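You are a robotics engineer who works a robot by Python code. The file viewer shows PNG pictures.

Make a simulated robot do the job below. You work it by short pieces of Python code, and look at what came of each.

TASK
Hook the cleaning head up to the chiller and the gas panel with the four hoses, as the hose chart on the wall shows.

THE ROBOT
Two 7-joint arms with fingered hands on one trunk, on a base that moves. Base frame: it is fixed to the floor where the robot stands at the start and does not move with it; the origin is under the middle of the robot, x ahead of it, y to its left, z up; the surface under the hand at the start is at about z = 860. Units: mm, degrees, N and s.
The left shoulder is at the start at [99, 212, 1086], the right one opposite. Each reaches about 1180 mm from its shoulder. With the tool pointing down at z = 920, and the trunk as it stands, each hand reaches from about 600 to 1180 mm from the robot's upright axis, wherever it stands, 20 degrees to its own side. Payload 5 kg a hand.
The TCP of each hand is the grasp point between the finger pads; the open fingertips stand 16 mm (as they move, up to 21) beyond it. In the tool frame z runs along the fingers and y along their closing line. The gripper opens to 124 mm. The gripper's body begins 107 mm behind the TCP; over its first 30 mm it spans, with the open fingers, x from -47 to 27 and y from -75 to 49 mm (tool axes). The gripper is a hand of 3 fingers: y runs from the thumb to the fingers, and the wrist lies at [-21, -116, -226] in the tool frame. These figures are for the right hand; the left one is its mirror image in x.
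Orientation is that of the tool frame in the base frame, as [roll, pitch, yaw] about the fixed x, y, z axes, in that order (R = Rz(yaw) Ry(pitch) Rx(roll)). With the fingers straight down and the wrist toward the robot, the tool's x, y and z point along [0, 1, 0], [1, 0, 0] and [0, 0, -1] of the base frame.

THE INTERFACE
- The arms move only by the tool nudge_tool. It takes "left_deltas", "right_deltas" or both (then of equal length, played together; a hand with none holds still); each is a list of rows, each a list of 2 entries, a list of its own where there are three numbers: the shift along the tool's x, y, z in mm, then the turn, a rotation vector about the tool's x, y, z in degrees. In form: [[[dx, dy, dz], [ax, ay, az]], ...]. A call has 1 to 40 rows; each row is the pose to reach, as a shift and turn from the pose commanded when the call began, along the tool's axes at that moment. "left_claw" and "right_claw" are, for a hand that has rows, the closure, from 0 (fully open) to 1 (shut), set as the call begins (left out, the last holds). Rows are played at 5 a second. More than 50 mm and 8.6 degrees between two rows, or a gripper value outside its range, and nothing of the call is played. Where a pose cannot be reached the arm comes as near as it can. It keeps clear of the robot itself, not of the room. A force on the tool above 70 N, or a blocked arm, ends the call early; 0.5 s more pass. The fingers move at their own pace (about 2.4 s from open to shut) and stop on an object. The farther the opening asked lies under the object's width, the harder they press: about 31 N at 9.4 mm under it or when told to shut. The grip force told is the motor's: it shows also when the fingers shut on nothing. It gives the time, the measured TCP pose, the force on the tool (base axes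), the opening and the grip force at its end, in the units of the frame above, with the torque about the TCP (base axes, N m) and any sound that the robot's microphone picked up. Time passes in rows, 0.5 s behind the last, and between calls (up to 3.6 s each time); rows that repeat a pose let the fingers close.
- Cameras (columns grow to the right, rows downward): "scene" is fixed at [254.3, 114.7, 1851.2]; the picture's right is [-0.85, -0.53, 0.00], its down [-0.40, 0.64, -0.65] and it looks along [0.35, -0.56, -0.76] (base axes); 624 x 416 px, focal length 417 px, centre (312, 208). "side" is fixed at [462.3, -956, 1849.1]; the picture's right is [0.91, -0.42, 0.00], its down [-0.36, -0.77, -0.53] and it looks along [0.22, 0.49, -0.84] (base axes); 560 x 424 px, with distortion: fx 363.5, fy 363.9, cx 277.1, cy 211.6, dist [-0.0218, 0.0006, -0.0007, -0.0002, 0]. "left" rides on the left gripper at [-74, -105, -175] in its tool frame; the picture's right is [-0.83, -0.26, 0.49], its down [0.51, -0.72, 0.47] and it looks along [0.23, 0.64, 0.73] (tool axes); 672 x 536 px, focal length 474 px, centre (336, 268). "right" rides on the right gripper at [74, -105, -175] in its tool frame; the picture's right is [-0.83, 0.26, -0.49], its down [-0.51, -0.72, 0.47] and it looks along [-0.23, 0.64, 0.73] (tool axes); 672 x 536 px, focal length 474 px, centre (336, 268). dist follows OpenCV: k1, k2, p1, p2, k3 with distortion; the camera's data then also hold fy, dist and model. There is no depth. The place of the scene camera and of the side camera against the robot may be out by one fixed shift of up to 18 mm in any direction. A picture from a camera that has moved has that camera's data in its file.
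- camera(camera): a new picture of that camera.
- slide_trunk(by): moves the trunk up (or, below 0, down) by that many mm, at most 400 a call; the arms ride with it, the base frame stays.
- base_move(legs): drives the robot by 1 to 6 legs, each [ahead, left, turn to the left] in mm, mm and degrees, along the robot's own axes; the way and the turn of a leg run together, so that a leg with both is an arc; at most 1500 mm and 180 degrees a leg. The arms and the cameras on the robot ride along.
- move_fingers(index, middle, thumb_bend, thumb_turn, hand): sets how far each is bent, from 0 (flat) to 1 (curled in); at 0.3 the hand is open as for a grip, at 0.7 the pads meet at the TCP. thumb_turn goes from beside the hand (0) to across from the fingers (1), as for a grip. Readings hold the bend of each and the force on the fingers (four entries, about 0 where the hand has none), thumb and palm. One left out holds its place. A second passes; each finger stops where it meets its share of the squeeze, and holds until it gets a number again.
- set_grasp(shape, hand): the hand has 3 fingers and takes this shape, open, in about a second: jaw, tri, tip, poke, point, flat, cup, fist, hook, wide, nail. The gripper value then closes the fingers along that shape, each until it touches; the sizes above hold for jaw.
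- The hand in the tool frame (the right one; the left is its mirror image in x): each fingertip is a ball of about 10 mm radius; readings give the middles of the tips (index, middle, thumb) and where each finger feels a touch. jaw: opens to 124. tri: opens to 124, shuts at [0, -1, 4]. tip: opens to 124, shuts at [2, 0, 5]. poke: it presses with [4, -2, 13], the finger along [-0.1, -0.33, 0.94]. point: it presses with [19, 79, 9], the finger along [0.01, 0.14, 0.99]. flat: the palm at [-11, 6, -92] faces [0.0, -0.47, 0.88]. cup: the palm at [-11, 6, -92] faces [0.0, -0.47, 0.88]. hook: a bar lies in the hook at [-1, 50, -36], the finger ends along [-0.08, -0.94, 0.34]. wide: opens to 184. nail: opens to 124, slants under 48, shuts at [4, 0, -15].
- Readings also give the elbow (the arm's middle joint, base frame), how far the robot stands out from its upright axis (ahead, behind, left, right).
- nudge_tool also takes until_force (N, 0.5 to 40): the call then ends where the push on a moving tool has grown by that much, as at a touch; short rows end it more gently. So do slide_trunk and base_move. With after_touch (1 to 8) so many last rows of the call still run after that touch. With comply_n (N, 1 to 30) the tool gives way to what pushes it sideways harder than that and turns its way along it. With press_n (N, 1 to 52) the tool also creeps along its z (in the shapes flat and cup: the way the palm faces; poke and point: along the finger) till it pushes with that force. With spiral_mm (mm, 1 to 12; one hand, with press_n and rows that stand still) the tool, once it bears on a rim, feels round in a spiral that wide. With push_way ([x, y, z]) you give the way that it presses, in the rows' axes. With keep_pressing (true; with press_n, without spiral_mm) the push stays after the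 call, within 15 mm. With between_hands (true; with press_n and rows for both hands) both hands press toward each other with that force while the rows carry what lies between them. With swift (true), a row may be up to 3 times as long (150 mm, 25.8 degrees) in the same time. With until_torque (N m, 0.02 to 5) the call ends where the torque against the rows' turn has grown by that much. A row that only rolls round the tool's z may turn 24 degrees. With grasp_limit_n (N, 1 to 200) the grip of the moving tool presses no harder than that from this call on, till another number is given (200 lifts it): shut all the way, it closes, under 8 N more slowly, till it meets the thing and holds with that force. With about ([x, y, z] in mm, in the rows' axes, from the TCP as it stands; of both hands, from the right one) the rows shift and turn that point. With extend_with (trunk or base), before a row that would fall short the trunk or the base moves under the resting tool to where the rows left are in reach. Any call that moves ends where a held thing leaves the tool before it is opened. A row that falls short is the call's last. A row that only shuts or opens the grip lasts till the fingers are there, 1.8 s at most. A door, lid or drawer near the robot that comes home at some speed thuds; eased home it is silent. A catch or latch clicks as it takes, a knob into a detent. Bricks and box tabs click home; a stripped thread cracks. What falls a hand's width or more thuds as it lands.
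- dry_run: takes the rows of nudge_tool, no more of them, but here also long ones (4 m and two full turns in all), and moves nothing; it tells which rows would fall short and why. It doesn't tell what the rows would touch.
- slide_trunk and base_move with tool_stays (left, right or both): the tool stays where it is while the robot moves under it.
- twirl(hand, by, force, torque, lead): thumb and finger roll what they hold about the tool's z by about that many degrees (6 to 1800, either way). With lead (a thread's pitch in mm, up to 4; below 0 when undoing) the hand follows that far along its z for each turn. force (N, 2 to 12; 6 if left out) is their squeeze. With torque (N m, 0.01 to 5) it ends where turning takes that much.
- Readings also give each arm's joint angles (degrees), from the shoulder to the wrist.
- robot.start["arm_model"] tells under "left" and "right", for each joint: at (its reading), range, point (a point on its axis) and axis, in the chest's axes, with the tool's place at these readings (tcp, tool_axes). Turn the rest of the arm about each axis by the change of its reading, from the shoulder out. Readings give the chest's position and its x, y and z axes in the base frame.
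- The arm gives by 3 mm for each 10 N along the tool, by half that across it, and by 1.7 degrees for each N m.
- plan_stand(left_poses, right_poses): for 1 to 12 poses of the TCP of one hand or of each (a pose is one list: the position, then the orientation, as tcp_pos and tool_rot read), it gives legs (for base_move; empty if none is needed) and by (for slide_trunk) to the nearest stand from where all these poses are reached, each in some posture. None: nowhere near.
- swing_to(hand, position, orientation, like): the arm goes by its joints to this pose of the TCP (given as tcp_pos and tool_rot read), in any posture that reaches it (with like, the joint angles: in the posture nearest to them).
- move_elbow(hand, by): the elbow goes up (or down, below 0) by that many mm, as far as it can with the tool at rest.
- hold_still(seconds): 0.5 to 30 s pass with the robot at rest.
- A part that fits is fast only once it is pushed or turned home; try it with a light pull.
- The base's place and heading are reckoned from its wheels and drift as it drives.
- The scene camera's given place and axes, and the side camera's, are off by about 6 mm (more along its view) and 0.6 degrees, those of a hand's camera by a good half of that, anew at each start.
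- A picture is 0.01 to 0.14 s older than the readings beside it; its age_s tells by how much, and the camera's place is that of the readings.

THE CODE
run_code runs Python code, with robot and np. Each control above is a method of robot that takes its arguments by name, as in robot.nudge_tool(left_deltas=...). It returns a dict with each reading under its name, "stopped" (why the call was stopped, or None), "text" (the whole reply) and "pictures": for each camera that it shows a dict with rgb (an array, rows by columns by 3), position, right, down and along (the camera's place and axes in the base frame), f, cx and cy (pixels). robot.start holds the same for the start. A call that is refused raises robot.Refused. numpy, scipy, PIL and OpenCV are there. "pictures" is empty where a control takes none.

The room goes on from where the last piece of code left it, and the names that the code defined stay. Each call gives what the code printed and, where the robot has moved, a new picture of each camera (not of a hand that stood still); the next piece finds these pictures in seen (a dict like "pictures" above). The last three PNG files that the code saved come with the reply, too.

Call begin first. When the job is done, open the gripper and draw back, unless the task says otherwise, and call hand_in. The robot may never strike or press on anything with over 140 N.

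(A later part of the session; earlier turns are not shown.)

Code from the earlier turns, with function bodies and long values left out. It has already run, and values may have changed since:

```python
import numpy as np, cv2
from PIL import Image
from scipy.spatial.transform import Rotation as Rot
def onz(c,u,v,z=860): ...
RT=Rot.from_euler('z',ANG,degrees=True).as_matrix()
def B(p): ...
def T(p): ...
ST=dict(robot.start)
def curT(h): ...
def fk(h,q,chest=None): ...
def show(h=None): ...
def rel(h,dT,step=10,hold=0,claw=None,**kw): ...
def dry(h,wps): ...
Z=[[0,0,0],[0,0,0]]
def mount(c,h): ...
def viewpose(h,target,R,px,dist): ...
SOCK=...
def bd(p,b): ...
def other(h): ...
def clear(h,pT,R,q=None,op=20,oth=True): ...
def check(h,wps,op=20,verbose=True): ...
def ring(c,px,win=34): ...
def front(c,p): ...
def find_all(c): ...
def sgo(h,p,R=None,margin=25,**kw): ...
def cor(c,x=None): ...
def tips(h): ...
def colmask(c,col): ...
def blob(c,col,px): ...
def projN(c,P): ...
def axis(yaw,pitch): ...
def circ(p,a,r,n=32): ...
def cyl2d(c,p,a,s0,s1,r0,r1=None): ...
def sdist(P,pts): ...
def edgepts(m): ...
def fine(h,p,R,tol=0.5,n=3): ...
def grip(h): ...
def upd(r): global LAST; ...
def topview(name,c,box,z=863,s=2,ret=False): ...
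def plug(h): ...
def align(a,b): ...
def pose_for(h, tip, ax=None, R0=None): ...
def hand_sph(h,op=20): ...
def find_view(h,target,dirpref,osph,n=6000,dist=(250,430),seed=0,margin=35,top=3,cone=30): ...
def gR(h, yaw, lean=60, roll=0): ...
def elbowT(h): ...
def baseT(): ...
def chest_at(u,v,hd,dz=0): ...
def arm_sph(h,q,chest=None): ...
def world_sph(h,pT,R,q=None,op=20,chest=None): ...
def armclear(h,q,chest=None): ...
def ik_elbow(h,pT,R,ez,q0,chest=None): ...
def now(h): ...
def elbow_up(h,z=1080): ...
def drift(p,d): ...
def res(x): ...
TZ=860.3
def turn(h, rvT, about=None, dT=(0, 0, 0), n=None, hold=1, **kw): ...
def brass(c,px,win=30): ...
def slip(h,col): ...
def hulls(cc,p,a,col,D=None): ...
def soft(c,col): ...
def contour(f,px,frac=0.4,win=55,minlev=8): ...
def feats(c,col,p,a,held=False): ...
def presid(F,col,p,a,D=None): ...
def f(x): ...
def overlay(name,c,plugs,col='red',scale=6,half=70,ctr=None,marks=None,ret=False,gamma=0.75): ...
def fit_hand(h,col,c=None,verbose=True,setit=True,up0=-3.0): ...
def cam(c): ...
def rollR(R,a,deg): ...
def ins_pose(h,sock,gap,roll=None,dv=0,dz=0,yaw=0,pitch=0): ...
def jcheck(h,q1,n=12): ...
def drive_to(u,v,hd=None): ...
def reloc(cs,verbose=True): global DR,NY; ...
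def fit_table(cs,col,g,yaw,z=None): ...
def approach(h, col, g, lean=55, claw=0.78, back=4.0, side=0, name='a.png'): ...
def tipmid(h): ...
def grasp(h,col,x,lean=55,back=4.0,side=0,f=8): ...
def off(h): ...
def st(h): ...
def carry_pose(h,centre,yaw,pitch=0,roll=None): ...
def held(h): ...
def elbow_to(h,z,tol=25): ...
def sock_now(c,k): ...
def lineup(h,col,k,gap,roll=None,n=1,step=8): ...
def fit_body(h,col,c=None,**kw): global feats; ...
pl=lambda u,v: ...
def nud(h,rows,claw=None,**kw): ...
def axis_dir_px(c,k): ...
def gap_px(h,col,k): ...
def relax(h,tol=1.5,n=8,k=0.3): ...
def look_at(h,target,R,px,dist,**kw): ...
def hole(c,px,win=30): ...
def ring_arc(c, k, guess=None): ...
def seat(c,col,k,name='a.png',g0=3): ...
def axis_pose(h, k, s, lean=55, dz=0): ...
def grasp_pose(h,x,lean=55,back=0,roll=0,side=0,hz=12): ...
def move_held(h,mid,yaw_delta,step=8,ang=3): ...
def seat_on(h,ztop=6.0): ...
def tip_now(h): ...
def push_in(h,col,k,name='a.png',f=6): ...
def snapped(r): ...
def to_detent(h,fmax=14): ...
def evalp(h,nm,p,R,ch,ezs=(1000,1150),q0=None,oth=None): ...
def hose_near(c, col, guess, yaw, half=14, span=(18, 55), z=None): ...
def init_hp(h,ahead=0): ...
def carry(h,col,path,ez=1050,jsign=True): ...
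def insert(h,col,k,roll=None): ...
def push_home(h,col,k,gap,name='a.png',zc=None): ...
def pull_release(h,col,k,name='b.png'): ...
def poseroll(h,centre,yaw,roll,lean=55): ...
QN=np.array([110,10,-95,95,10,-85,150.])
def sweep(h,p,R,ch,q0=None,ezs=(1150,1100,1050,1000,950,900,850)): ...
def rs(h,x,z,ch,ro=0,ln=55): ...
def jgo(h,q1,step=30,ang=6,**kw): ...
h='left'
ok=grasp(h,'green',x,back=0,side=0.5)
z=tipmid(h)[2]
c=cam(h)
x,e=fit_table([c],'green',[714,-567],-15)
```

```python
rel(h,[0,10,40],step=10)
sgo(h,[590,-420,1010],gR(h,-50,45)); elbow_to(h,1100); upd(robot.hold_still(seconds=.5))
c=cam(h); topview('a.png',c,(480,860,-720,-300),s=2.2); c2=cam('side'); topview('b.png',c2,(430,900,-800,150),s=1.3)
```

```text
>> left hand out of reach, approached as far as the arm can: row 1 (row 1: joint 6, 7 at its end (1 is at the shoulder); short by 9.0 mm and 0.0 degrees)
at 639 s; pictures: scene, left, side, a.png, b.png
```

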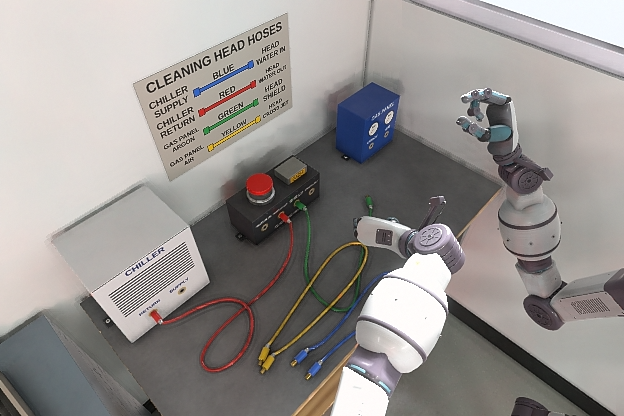

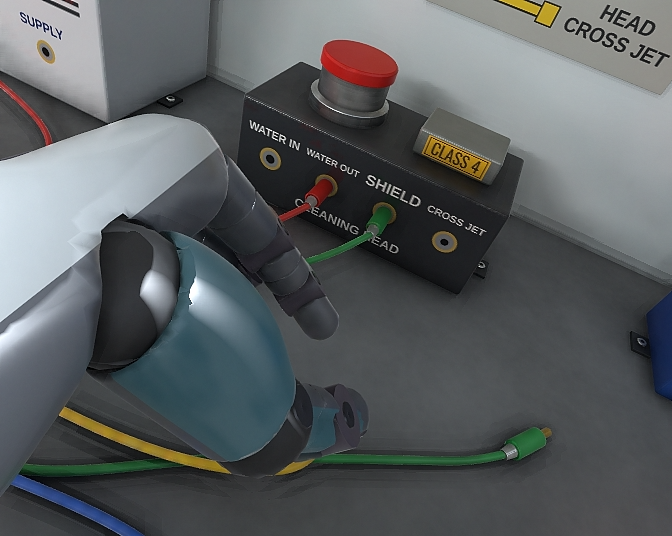

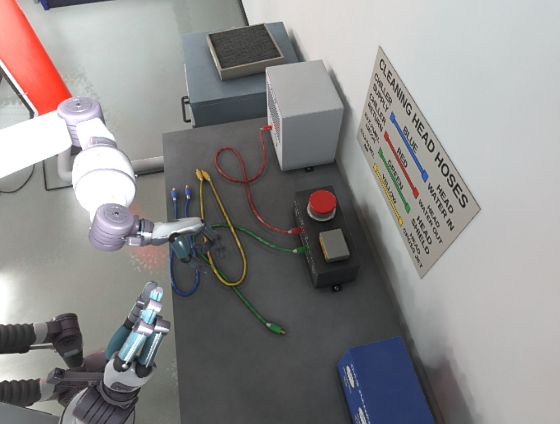

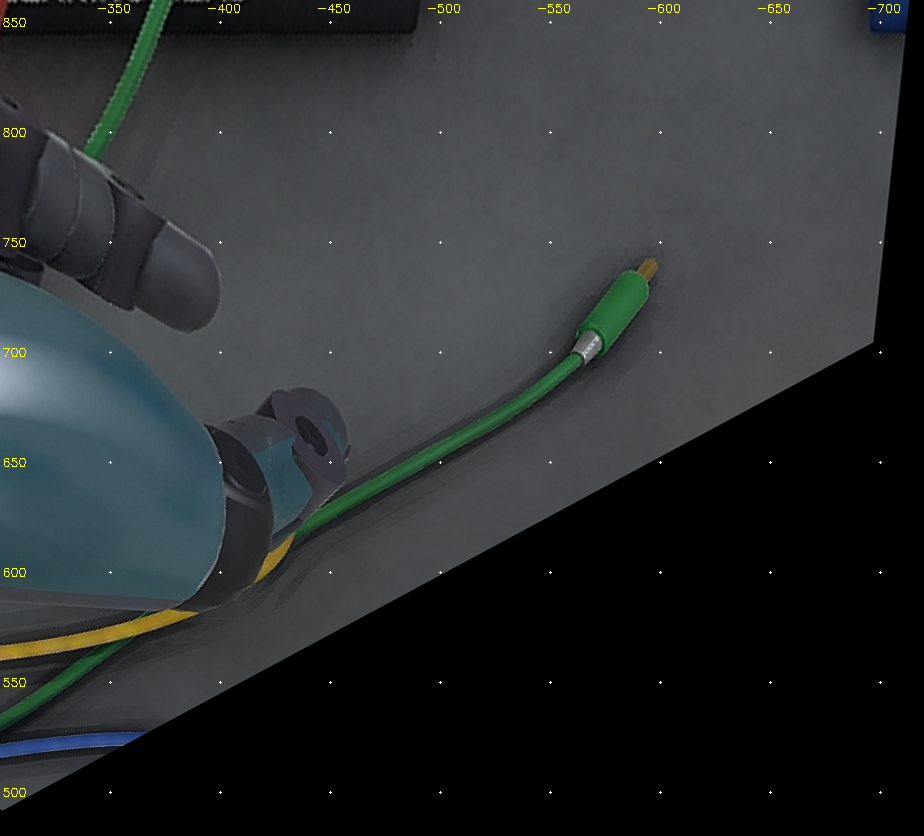

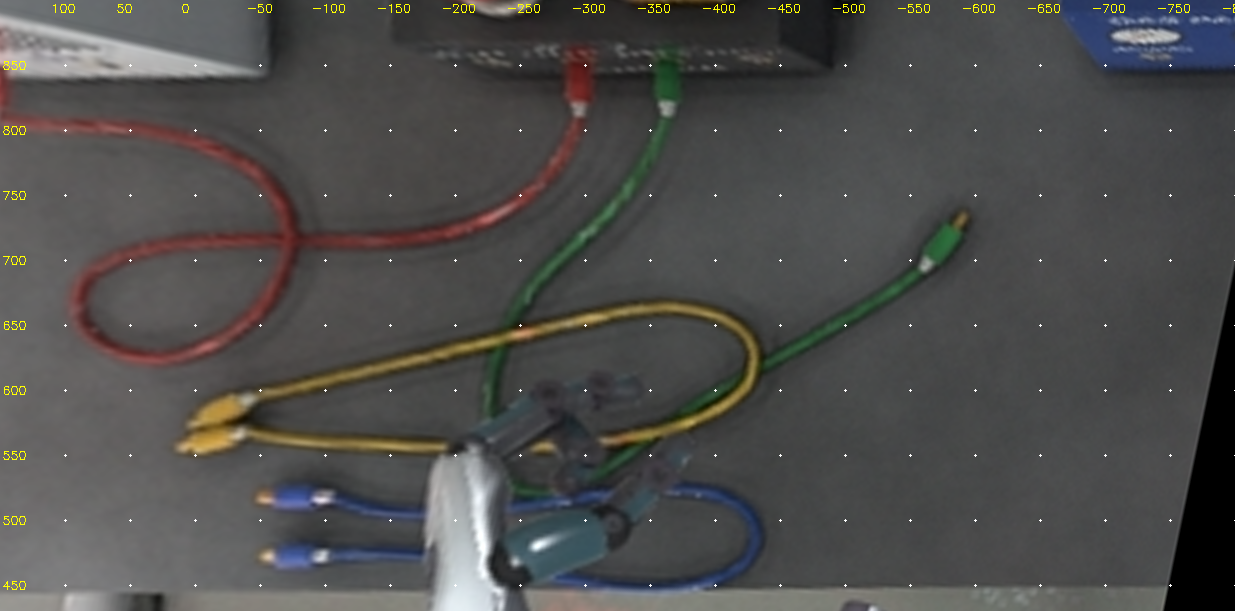

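```python
nud(h,[Z]*5,claw=1.0,grasp_limit_n=10)
pg,Rg=grasp_pose(h,np.array([630,-385,-42.]),45,0,roll=-1.5)
sgo(h,pg+[0,0,25],Rg,margin=5); elbow_to(h,1080); fine(h,pg+[0,0,18],Rg,tol=1,n=1)
r=rel(h,[0,0,-25],step=2.5,until_force=2.0); print(tips(h)[[0,2]],r.get(h+'_touch'))
if tipmid(h)[2]<TZ+14.5:
    rel(h,[0,0,0.6],step=1); z=tipmid(h)[2]
    for m in ([662,-410],[694,-435]):
        r=rel(h,np.r_[m,z]-tipmid(h),step=8); st(h)
```

```text
STOP: stopped in row 9 (left hand): the force on the tool changed by as much as was asked; the comman
[[ 635.  -380.7  875.8]
 [ 623.8 -389.8  874.2]] None
at 647 s; pictures: scene, left, side
```

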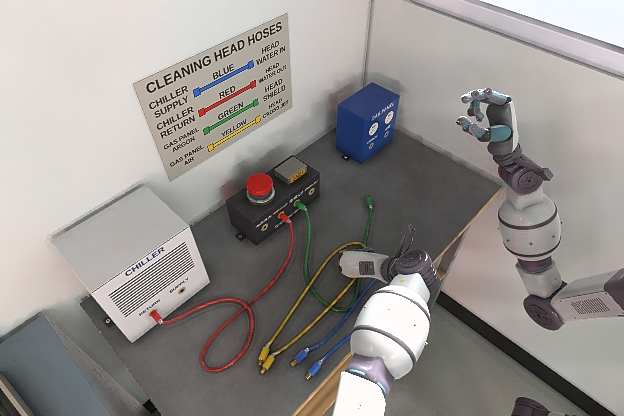

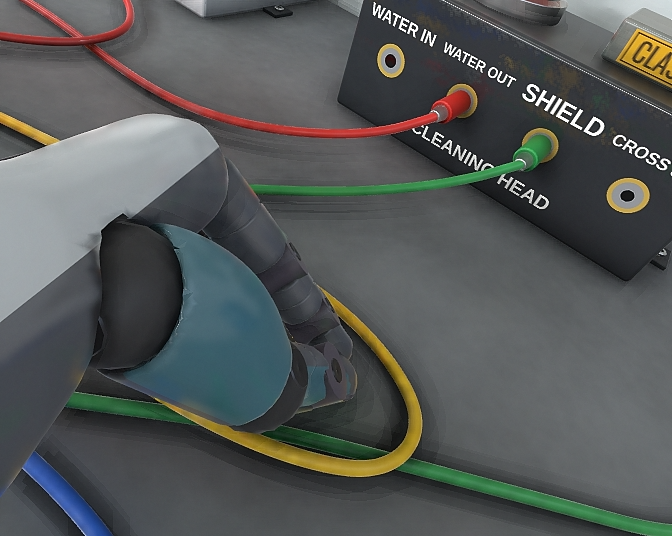

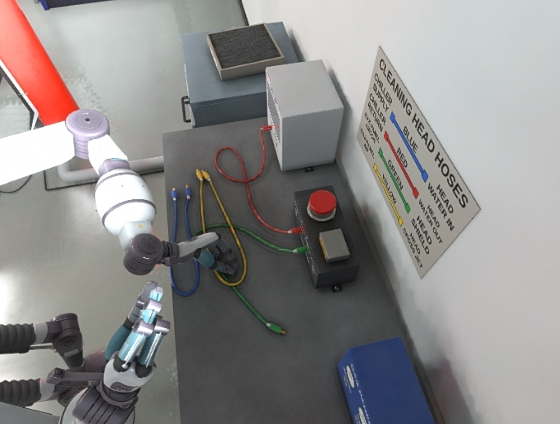

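```python
print(T(ST[h+'_contact_force']))
rel(h,[0,0,0.6],step=1); z=tipmid(h)[2]
for m in ([665,-410],[700,-436],[728,-458]):
    r=rel(h,np.r_[m,z]-tipmid(h),step=8); st(h)
    if np.linalg.norm(T(ST[h+'_contact_force']))>10: break
print(now(h))
```

```text
[-0.   0.2  0.9]
mid [ 665.7 -410.1  876.1] F [0.8 1.1 0.5] off None w 0.2 gf 9.8 0.0 0.0
mid [ 697.5 -434.1  874.3] F [-1.6  1.5  3.1] off None w 0.2 gf 7.5 0.1 0.0
mid [ 730.4 -458.4  874.5] F [-0.7  1.1  2.4] off None w 0.2 gf 10.5 0.0 0.1
[(4, 'f', 'table'), (53, 'p', 'table'), (90, 'w', 'table')]
at 653 s; pictures: scene, left, side
```

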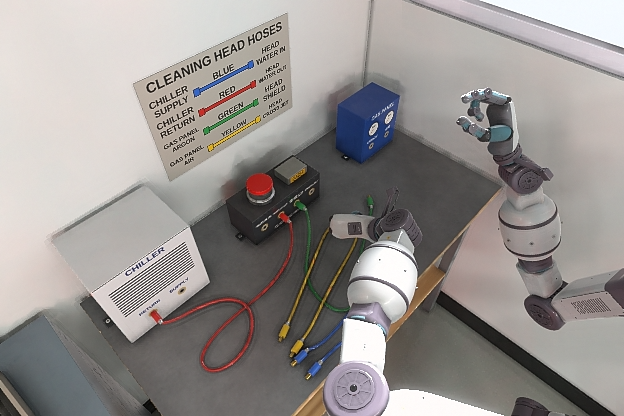

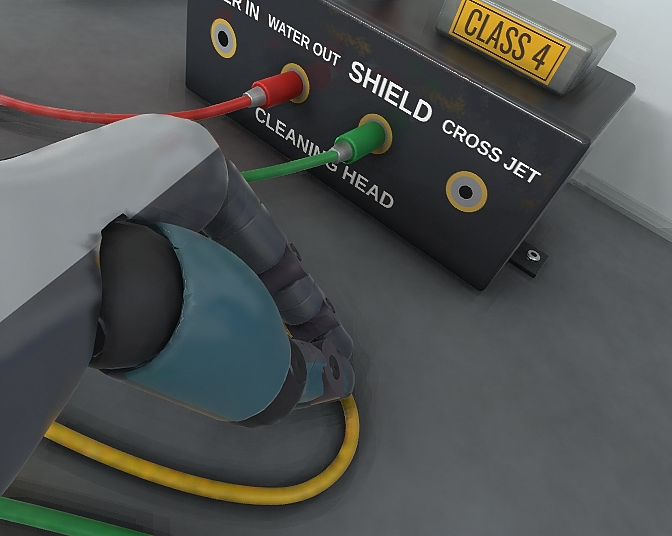

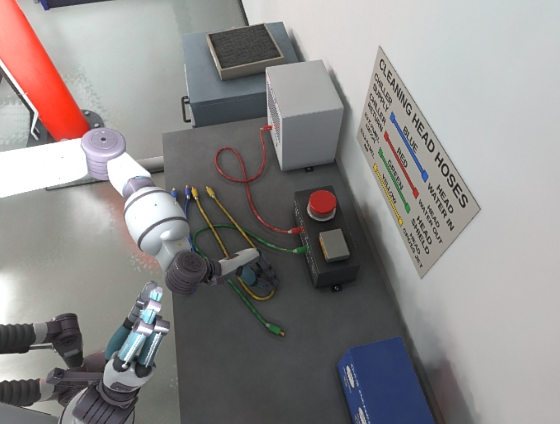

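```python
rel(h,[-10,6,0],step=5); rel(h,[0,0,50],step=12,claw=0.78)
sgo(h,[600,-200,1150],gR(h,-60,15)); upd(robot.hold_still(seconds=.5))
c=cam(h); topview('a.png',c,(430,900,-800,150),s=1.5); c2=cam('side'); topview('b.png',c2,(430,900,-800,150),s=1.5); show()
```

```text
left T [ 599.6 -198.1 1148.7] rpyT [-179.9   14.6  120. ] F [ 0.  -1.   0.4] w 25.5 gf 0.0 q [129.3  43.1 -81.7 110.9  65.8 -85.2  89.5] elb [ 193.4  154.  1267.5]
right T [ 519.2 -599.5 1304.3] rpyT [ 63.5 -35.9 164.1] F [-0.7  0.2  0.8] w 28.2 gf 0.1 q [ 40.6  12.9  20.9 137.9  63.  -18.8  28.4] elb [ 143.2 -724.6  751.2]
at 659 s; pictures: scene, left, side, a.png, b.png
```

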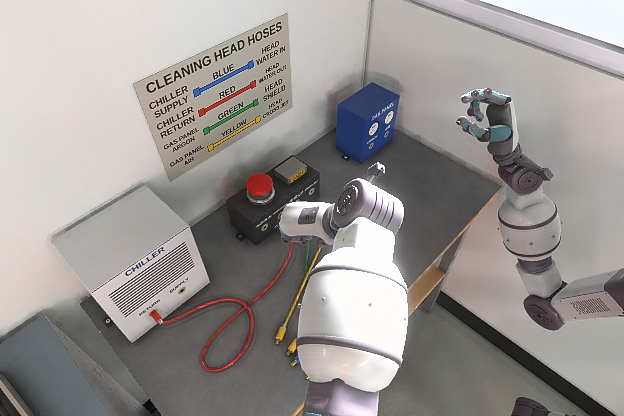

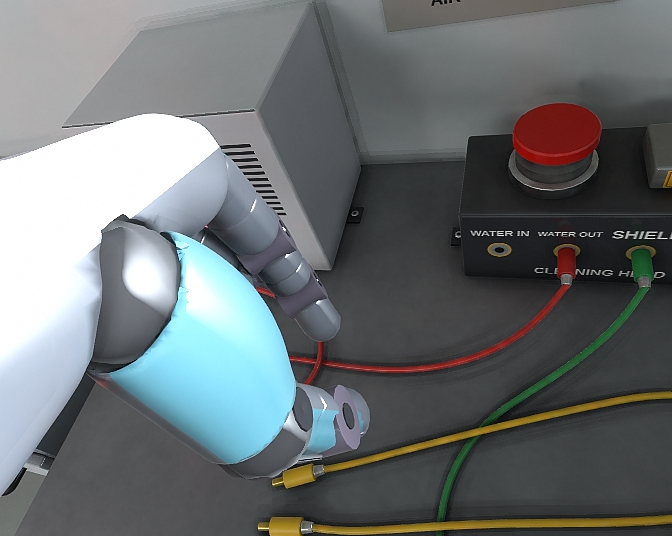

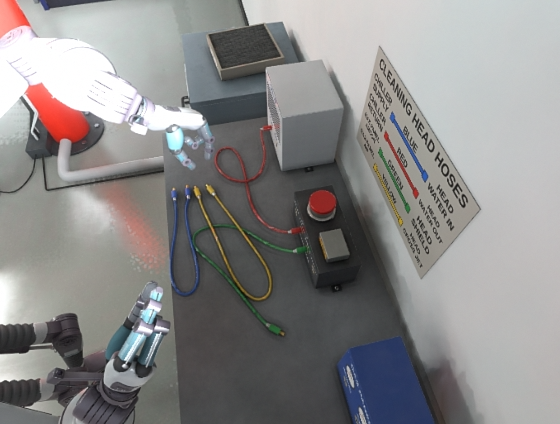

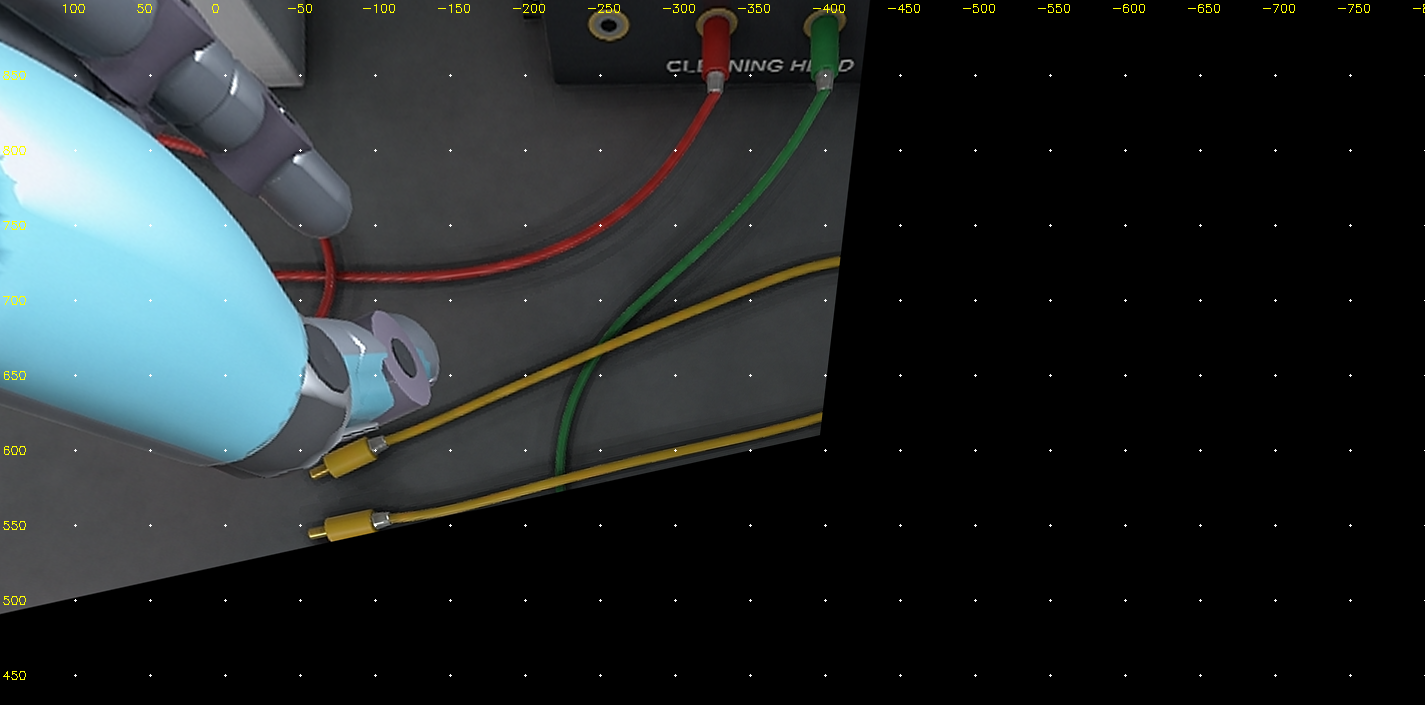

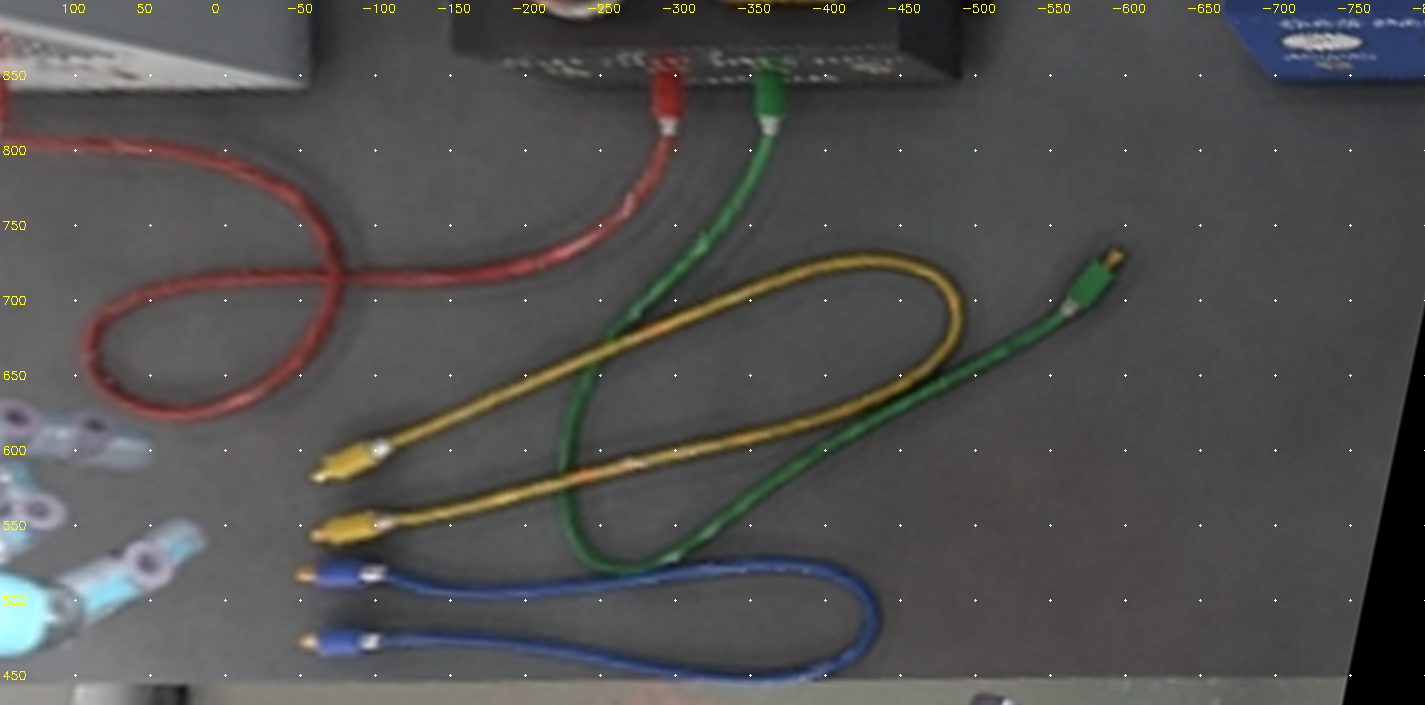

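```python
nud(h,[Z]*5,claw=1.0,grasp_limit_n=10)
pg,Rg=grasp_pose(h,np.array([690,-445,-50.]),45,0,roll=-1.5)
sgo(h,pg+[0,0,25],Rg,margin=5); elbow_to(h,1080); fine(h,pg+[0,0,18],Rg,tol=1,n=1)
r=rel(h,[0,0,-25],step=2.5,until_force=2.0); print(tips(h)[[0,2]],r.get(h+'_touch'))
if tipmid(h)[2]<TZ+15.5:
    rel(h,[0,0,0.5],step=1); z=tipmid(h)[2]
    for m in ([720,-482],[748,-520]):
        r=rel(h,np.r_[m,z]-tipmid(h),step=8); st(h)
        if np.linalg.norm(T(ST[h+'_contact_force']))>10: break
    rel(h,[-8,8,0],step=5); rel(h,[0,0,50],step=12,claw=0.78)
    sgo(h,[560,-100,1150],gR(h,-60,15)); c2=cam('side'); topview('b.png',c2,(430,900,-800,150),s=1.5)
```

```text
STOP: stopped in row 7 (left hand): the force on the tool changed by as much as was asked; the comman
[[ 697.1 -440.8  875.9]
 [ 683.8 -448.   873.4]] None
mid [ 720.  -481.6  876.7] F [-1.   2.6  1.4] off None w 0.0 gf 9.8 0.0 0.0
mid [ 746.5 -519.6  876.8] F [-4.1  3.1  3.4] off None w 0.0 gf 9.8 0.0 0.1
at 677 s; pictures: scene, left, side, b.png
```

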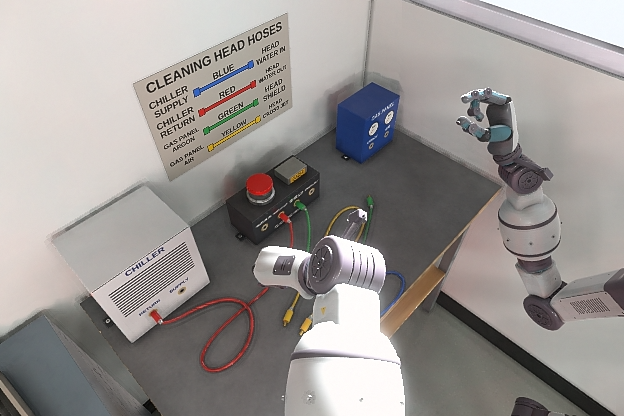

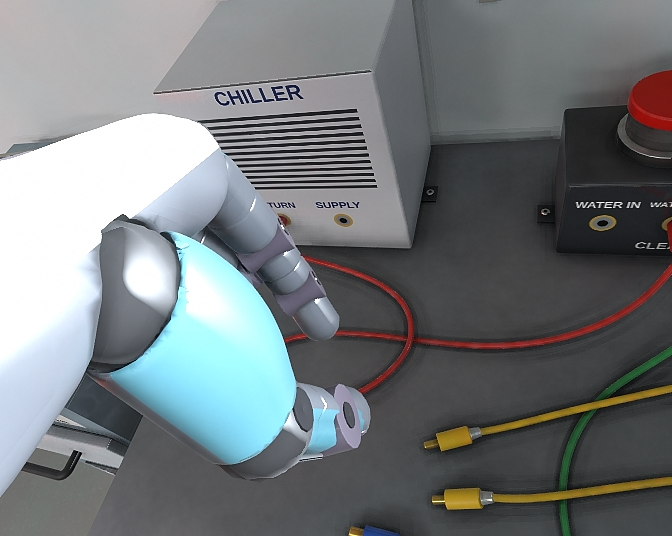

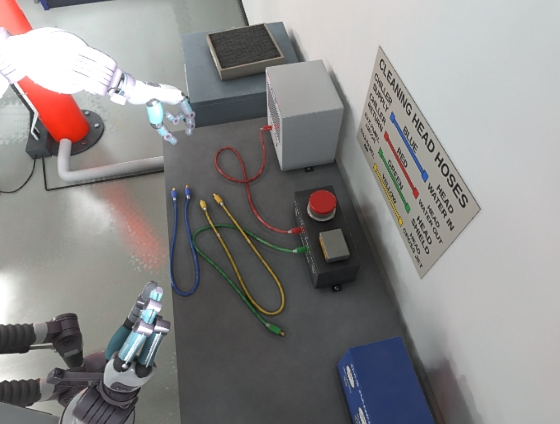

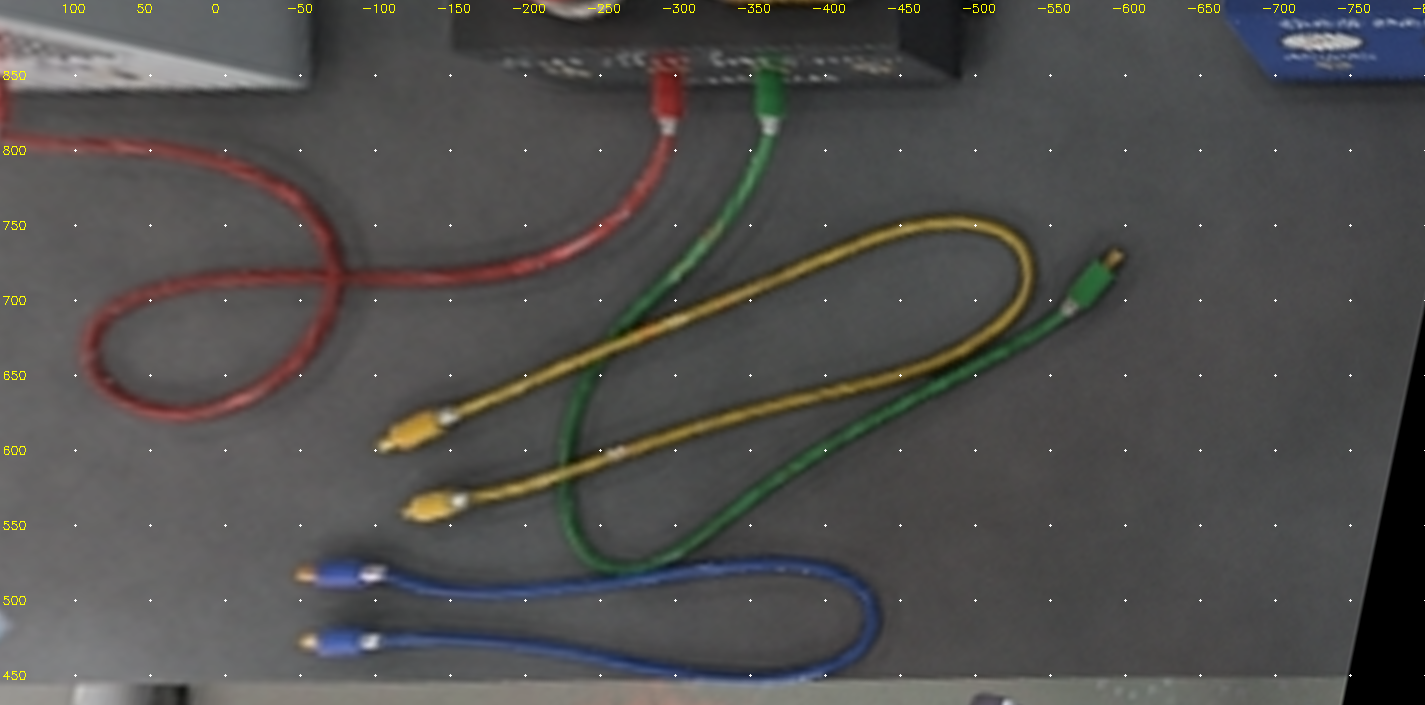

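```python
print('red pedestal',T(onz(c2,90,125,0)),T(onz(c2,65,172,0)),T(onz(c2,160,165,0)), ST.get('stands out'),[k for k in ST.keys()])
for (u,v,hd) in ((-150,-100,-15),(-150,-50,-22),(-200,-100,-20)):
    ch=chest_at(u,v,hd); print('base',u,v,hd)
    for ln in (55,45,35):
        print('  pick',ln,rs('right',[714,-578,-34],0,ch,0,ln))
    print('  seat',rs('right',[718,-537,-18],6,ch,0,45))
    for x in ([828,-745,0],[828,-830,0],[825,-452,0]): print('  ',x,rs('right',x,43,ch,0,50))
```

```text
red pedestal [-250.7 1307.1   -0. ] [-383.3  899.7    0. ] [228.2 829.6   0. ] [802.0, 272.0, 670.0, 472.0] ['stopped', 'text', 'clock', 'left_tcp_pos', 'left_tool_rot', 'left_contact_force', 'left_wrist_torque', 'left_width', 'left_gripper_force', 'left_shape', 'left_bend', 'left_finger forces', 'left_fingertips', 'left_joint angles', 'left_elbow', 'right_tcp_pos', 'right_tool_rot', 'right_contact_force', 'right_wrist_torque', 'right_width', 'right_gripper_force', 'right_shape', 'right_bend', 'right_finger forces', 'right_fingertips', 'right_joint angles', 'right_elbow', 'trunk travel left (down, up)', 'robot x, y, heading', 'stands out', 'chest position', 'chest axes', 'pictures', 'arm_model', "left joints allow a turn about the tool's z of", 'left_mean force', 'right_mean force', "right joints allow a turn about the tool's z of", 'right_touch', 'stopped in row 12 (right hand)', 'stopped in row 13 (right hand)', 'stopped in row 3 (right hand)', 'stopped in row 6 (right hand)', 'stopped in row 15 (right hand)', 'right hand out of reach, approached as far as the arm can', 'left_touch', 'stopped in row 13 (left hand)', 'stopped in row 10 (left hand)', 'stopped in row 14 (left hand)', 'stopped in row 11 (left hand)', 'heard', 'stopped in row 12 (left hand)', 'left hand out of reach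, approached as far as the arm can', 'stopped in row 9 (left hand)', 'stopped in row 7 (left hand)']
base -150 -100 -15
  pick 55 [(1000, 42, 'ft', 3), (950, 18, 'ft', 4), (900, -6, 'ft', 8), (850, -28, 'ft', 16)]
  pick 45 [(1050, 85, 'ft', 3), (1000, 60, 'ft', 2), (950, 35, 'ft', 2), (900, 11, 'ft', 7)]
  pick 35 [(1150, 144, 'ft', 0), (1100, 125, 'ft', 5), (1050, 100, 'ft', 2), (1000, 76, 'ft', 0), (950, 47, 'ft', 0), (900, 17, 'ft', 10)]
  seat [(1100, 110, 'ft', 3), (1050, 88, 'ft', 10), (1000, 64, 'ft', 8), (950, 41, 'ft', 8), (900, 17, 'ft', 10), (850, -5, 'ft', 18)]
   [828, -745, 0] [(1150, 143, 'ft', 21), (1100, 124, 'ft', 29), (1050, 99, 'ft', 37), (1000, 73, 'ft', 47), (950, 48, 'ft', 39)]
   [828, -830, 0] [(1150, 143, 'ft', 27), (1100, 124, 'ft', 36), (1050, 97, 'ft', 45), (1000, 71, 'ft', 45)]
   [825, -452, 0] [(1150, 142, 'ft', 7), (1100, 124, 'ft', 14), (1050, 100, 'ft', 21), (1000, 75, 'ft', 26), (950, 49, 'ft', 27), (900, 20, 'ft', 24)]
base -150 -50 -22
  pick 55 [(1050, 65, 'ft', 0), (1000, 42, 'ft', 7), (950, 17, 'ft', 11), (900, -7, 'ft', 17)]
  pick 45 [(1100, 106, 'ft', 1), (1050, 85, 'ft', 9), (1000, 59, 'ft', 8), (950, 34, 'ft', 10), (900, 11, 'ft', 13)]
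  pick 35 [(1150, 144, 'ft', 6), (1100, 125, 'ft', 11), (1050, 100, 'ft', 7), (1000, 74, 'ft', 6), (950, 46, 'ft', 10)]
  seat [(1150, 128, 'ft', 1), (1100, 110, 'ft', 7), (1050, 89, 'ft', 14), (1000, 65, 'ft', 14), (950, 41, 'ft', 15), (900, 18, 'ft', 18), (850, 1, 'ft', 13)]
   [828, -745, 0] [(1150, 144, 'ft', 27), (1100, 124, 'ft', 36), (1050, 97, 'ft', 41), (1000, 69, 'ft', 33)]
   [828, -830, 0] [(1150, 148, 'ft', 19), (1100, 121, 'ft', 19)]
   [825, -452, 0] [(1150, 142, 'ft', 11), (1100, 124, 'ft', 17), (1050, 99, 'ft', 25), (1000, 74, 'ft', 31), (950, 49, 'ft', 26), (900, 25, 'ft', 10)]
base -200 -100 -20
  pick 55 [(1050, 66, 'ft', 0), (1000, 41, 'ft', 9), (950, 15, 'ft', 15)]
  pick 45 [(1100, 107, 'ft', 3), (1050, 84, 'ft', 11), (1000, 57, 'ft', 11), (950, 31, 'ft', 15)]
  pick 35 [(1150, 145, 'ft', 8), (1100, 125, 'ft', 13), (1050, 98, 'ft', 10), (1000, 71, 'ft', 11)]
  seat [(1150, 128, 'ft', 2), (1100, 110, 'ft', 8), (1050, 89, 'ft', 15), (1000, 65, 'ft', 16), (950, 41, 'ft', 17), (900, 18, 'ft', 16)]
   [828, -745, 0] [(1150, 145, 'ft', 27), (1100, 123, 'ft', 30), (1050, 94, 'ft', 30)]
   [828, -830, 0] []
   [825, -452, 0] [(1150, 143, 'ft', 12), (1100, 124, 'ft', 19), (1050, 98, 'ft', 27), (1000, 72, 'ft', 23), (950, 47, 'ft', 11)]
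at 677 s; pictures: none, as the robot has not moved
```

```python
QP=np.array([35,12,10,138,65,-25,25.])
p1,R1,w=jcheck('left',QP)
if w>40:
    jgo('left',QP)
    r=drive_to(-150,-75,-19.5); show(); print(now('left'),now('right'))
```

```text
end [ 431.6 -139.9 1209.5] [76.7 43.5 37.6] elbow [ -46.8 -103.1  739.3] wrist [ 236.5  -46.9 1075.4] worst [(178, 'fore', 'table'), (232, 'f', 'other-f'), (264, 'f', 'other-p')]
[ 33.1  31.9   1.2 138.   18.2  -9.4  80.1] [-95.2  38.4 798.9] [(241, 'w', 'table'), (253, 'fore', 'table'), (281, 'p', 'table')]
base None [-146.8  -79.3  -19.7]
left T [ 490.9 -118.  1214.8] rpyT [76.7 43.5  5. ] F [ 0.6  0.5 -0.1] w 29.0 gf 0.1 q [ 33.1  31.8   1.2 138.   18.2  -9.4  80.1] elb [140.3 316.  798.9]
right T [ 317.4 -553.4 1304.5] rpyT [ 63.6 -35.8 131.6] F [1.3 1.  0.2] w 28.2 gf 0.1 q [ 40.5  13.   20.8 137.9  63.  -18.7  28.4] elb [ -71.3 -454.9  754. ]
[(100, 'fore', 'table'), (169, 'w', 'table'), (240, 'fore', 'cab')] [(294, 'p', 'rwall'), (301, 'w', 'rwall'), (314, 'f', 'rwall')]
at 689 s; pictures: scene, right, left, side
```

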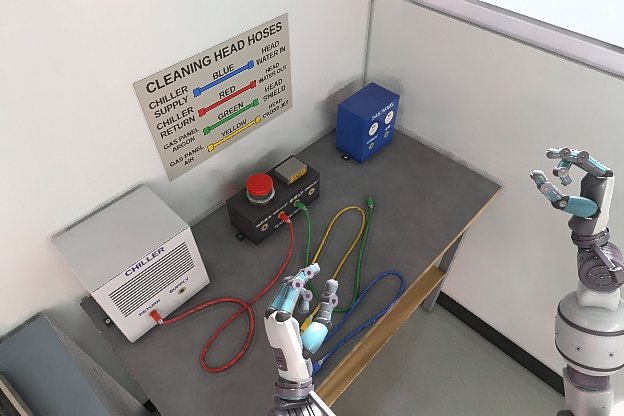

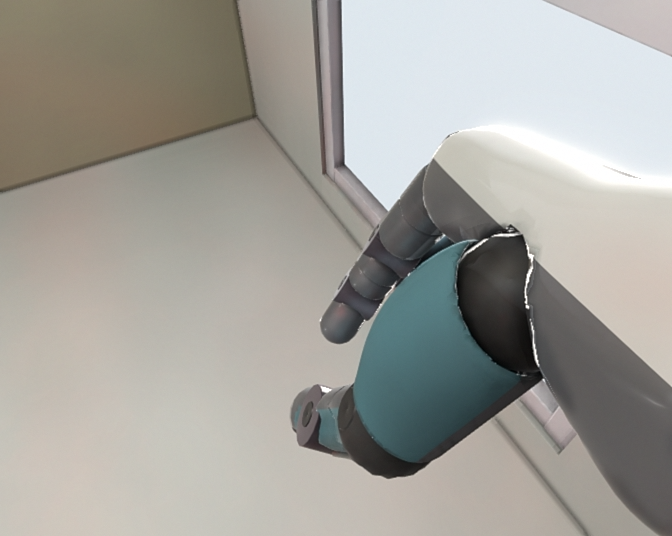

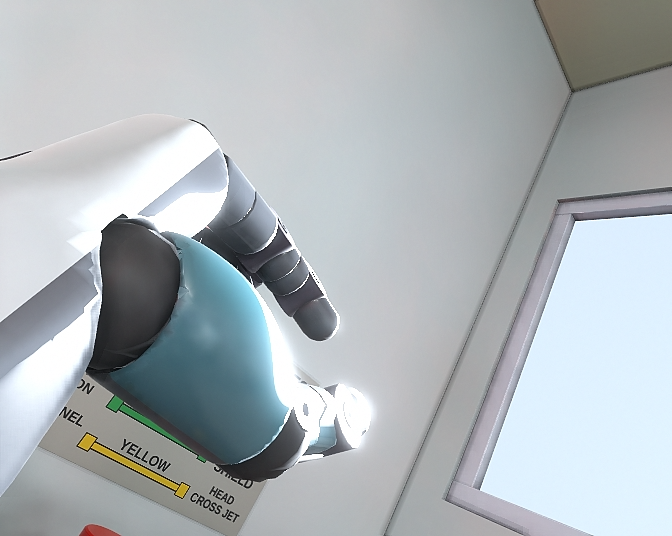

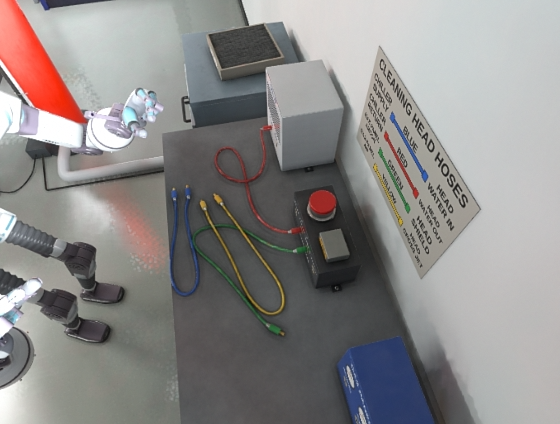

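```python
h='right'
pv,Rv=np.array([600,-520,1080.]),gR(h,10,30)
q1,e,el=ik_elbow(h,pv,Rv,1150,QN); print(np.round(q1),e,el)
p1,R1,w=jcheck(h,q1)
q0=np.array(ST[h+'_joint angles'])
for t in np.linspace(0,1,6):
    q=q0+(q1-q0)*t; p,R,pts=fk(h,q); print(np.round(T(p)),np.round(T(pts[3])),np.round(T(pts[5])))
qL=np.array(ST['left_joint angles']); qL2=qL+[-5,0,35,0,0,0,0]; jcheck('left',qL2)
```

```text
[ 110.   41.  -70.  106.   39. -101.  123.] 0.0003327156045887435 [ 120.  -700.6 1150.1]
end [ 600. -520. 1080.] [180. -30.  10.] elbow [ 120.  -700.6 1150.1] wrist [ 450.7 -428.8 1264.6] worst [(128, 'f', 'other-f'), (168, 'p', 'other-f'), (207, 'f', 'other-p')]
[ 318. -552. 1304.] [ -71. -456.  754.] [ 138. -576. 1126.]
[ 434. -416. 1306.] [  14. -522.  806.] [ 239. -528. 1188.]
[ 513. -308. 1258.] [  79. -580.  880.] [ 315. -467. 1237.]
[ 568. -282. 1176.] [ 119. -629.  967.] [ 371. -417. 1263.]
[ 604. -359. 1101.] [ 132. -669. 1060.] [ 416. -399. 1268.]
[ 600. -520. 1080.] [ 120. -701. 1150.] [ 451. -429. 1265.]
end [ 514.5  157.6 1335.1] [66.1 32.8 28.2] elbow [105.3 345.1 807.1] wrist [ 360.9  256.1 1157.8] worst [(100, 'fore', 'table'), (168, 'w', 'table'), (240, 'fore', 'cab')]
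at 689 s; pictures: none, as the robot has not moved
```

```python
jgo('left',qL2)
try:
    r=upd(robot.swing_to(hand='right',position=[float(x) for x in B(pv)],orientation=[float(x) for x in Rot.from_matrix(RT@Rv).as_euler('xyz',degrees=True)],like=[float(x) for x in q1])); print(r['stopped'])
except robot.Refused as e:
    print('refused',e); jgo('right',q1)
show(); print(now('right'))
```

```text
[ 27.9  31.3  36.4 138.1  19.9  -9.2  78.4] [102.8 342.1 804.9] [(164, 'fore', 'table'), (247, 'w', 'table'), (267, 'fore', 'cab')]
None
left T [ 514.2  158.4 1332.2] rpyT [66.  33.  28.1] F [ 0.2 -0.4 -0.2] w 29.0 gf 0.1 q [ 28.   31.2  36.3 138.   19.8  -9.3  78.4] elb [104.  342.8 802.2]
right T [ 599.  -520.5 1079.3] rpyT [-179.9  -30.1   10. ] F [ 0.1 -0.5  1. ] w 28.2 gf 0.1 q [ 107.    39.8  -65.6  106.3   37.  -102.7  120.9] elb [ 119.8 -696.9 1127.7]
[(178, 'elbow', 'rwall'), (205, 'f', 'table'), (231, 'fore', 'rwall')]
at 697 s; pictures: scene, right, left, side
```

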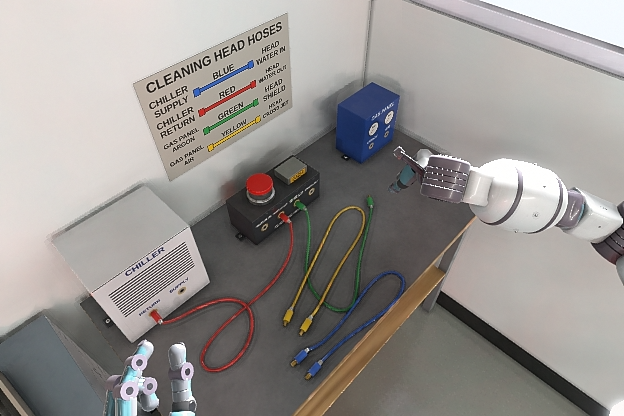

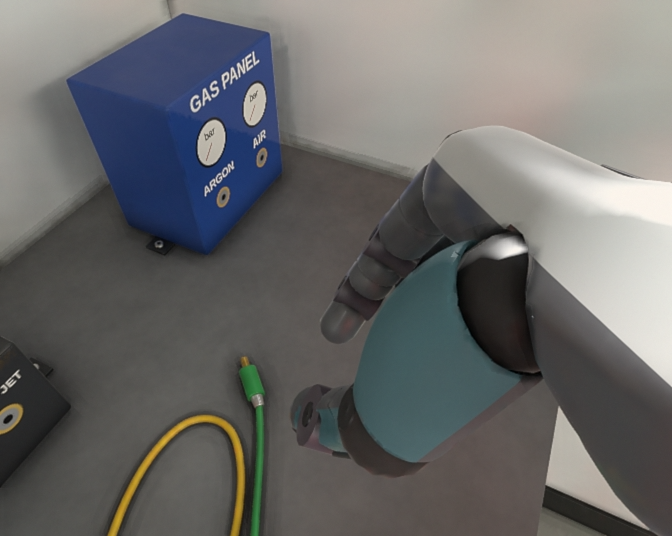

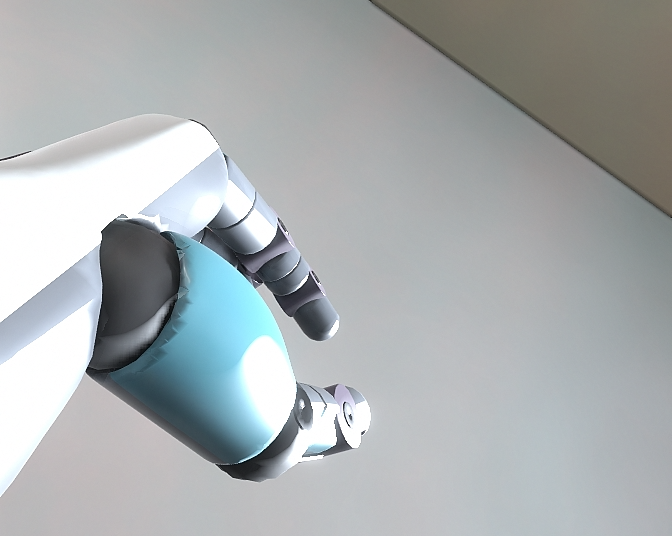

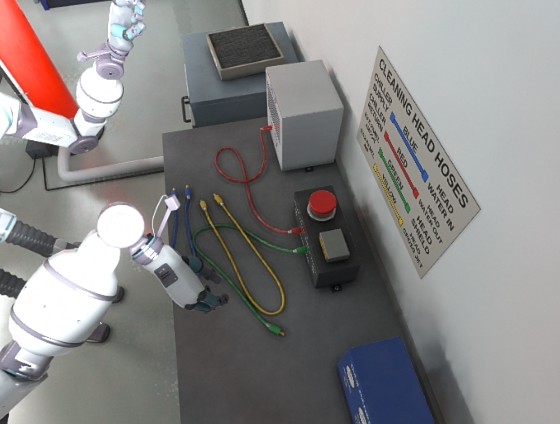

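```python
VR=[cam(h)]
for p_,y_,l_ in (([640,-480,980],25,50),([700,-640,960],5,50),([720,-740,950],0,55)):
    sgo(h,p_,gR(h,y_,l_)); elbow_to(h,1100,40); upd(robot.hold_still(seconds=.6)); VR.append(cam(h)); print(ST[h+'_joint angles'],now(h)[:2])
for c in VR:
    cc=cor(c); print({k:(np.round(np.array(v[:2])-projN(cc,[SOCK[k]])[0],1).tolist(),round(v[2],1)) for k,v in find_all(cc).items()})
Image.fromarray(np.vstack([np.hstack([c['rgb'] for c in VR[:2]]),np.hstack([c['rgb'] for c in VR[2:]])])).save('a.png')
```

```text
[100.7, 46.1, -77.4, 109.2, 22.3, -67.5, 134.9] [(108, 'f', 'table'), (151, 'p', 'table')]
[100.8, 42.8, -75.8, 90.2, 19.8, -69.4, 139.1] [(86, 'f', 'table'), (128, 'p', 'table')]
[99.4, 43.3, -74.5, 79.9, 16.4, -61.2, 142.1] [(74, 'f', 'table'), (109, 'p', 'table')]
{'argon': ([-0.8, -0.7], 20.6), 'air': ([-0.7, -0.5], 19.1)}
{'cross': ([-0.8, -1.2], 32.3), 'argon': ([-1.9, 0.1], 23.0), 'air': ([-1.8, 0.5], 22.2)}
{'argon': ([-0.6, 0.1], 29.6), 'air': ([-0.5, 0.4], 26.5)}
{'argon': ([2.1, -0.3], 38.6), 'air': ([1.8, 0.1], 31.4)}
at 704 s; pictures: scene, right, side, a.png
```

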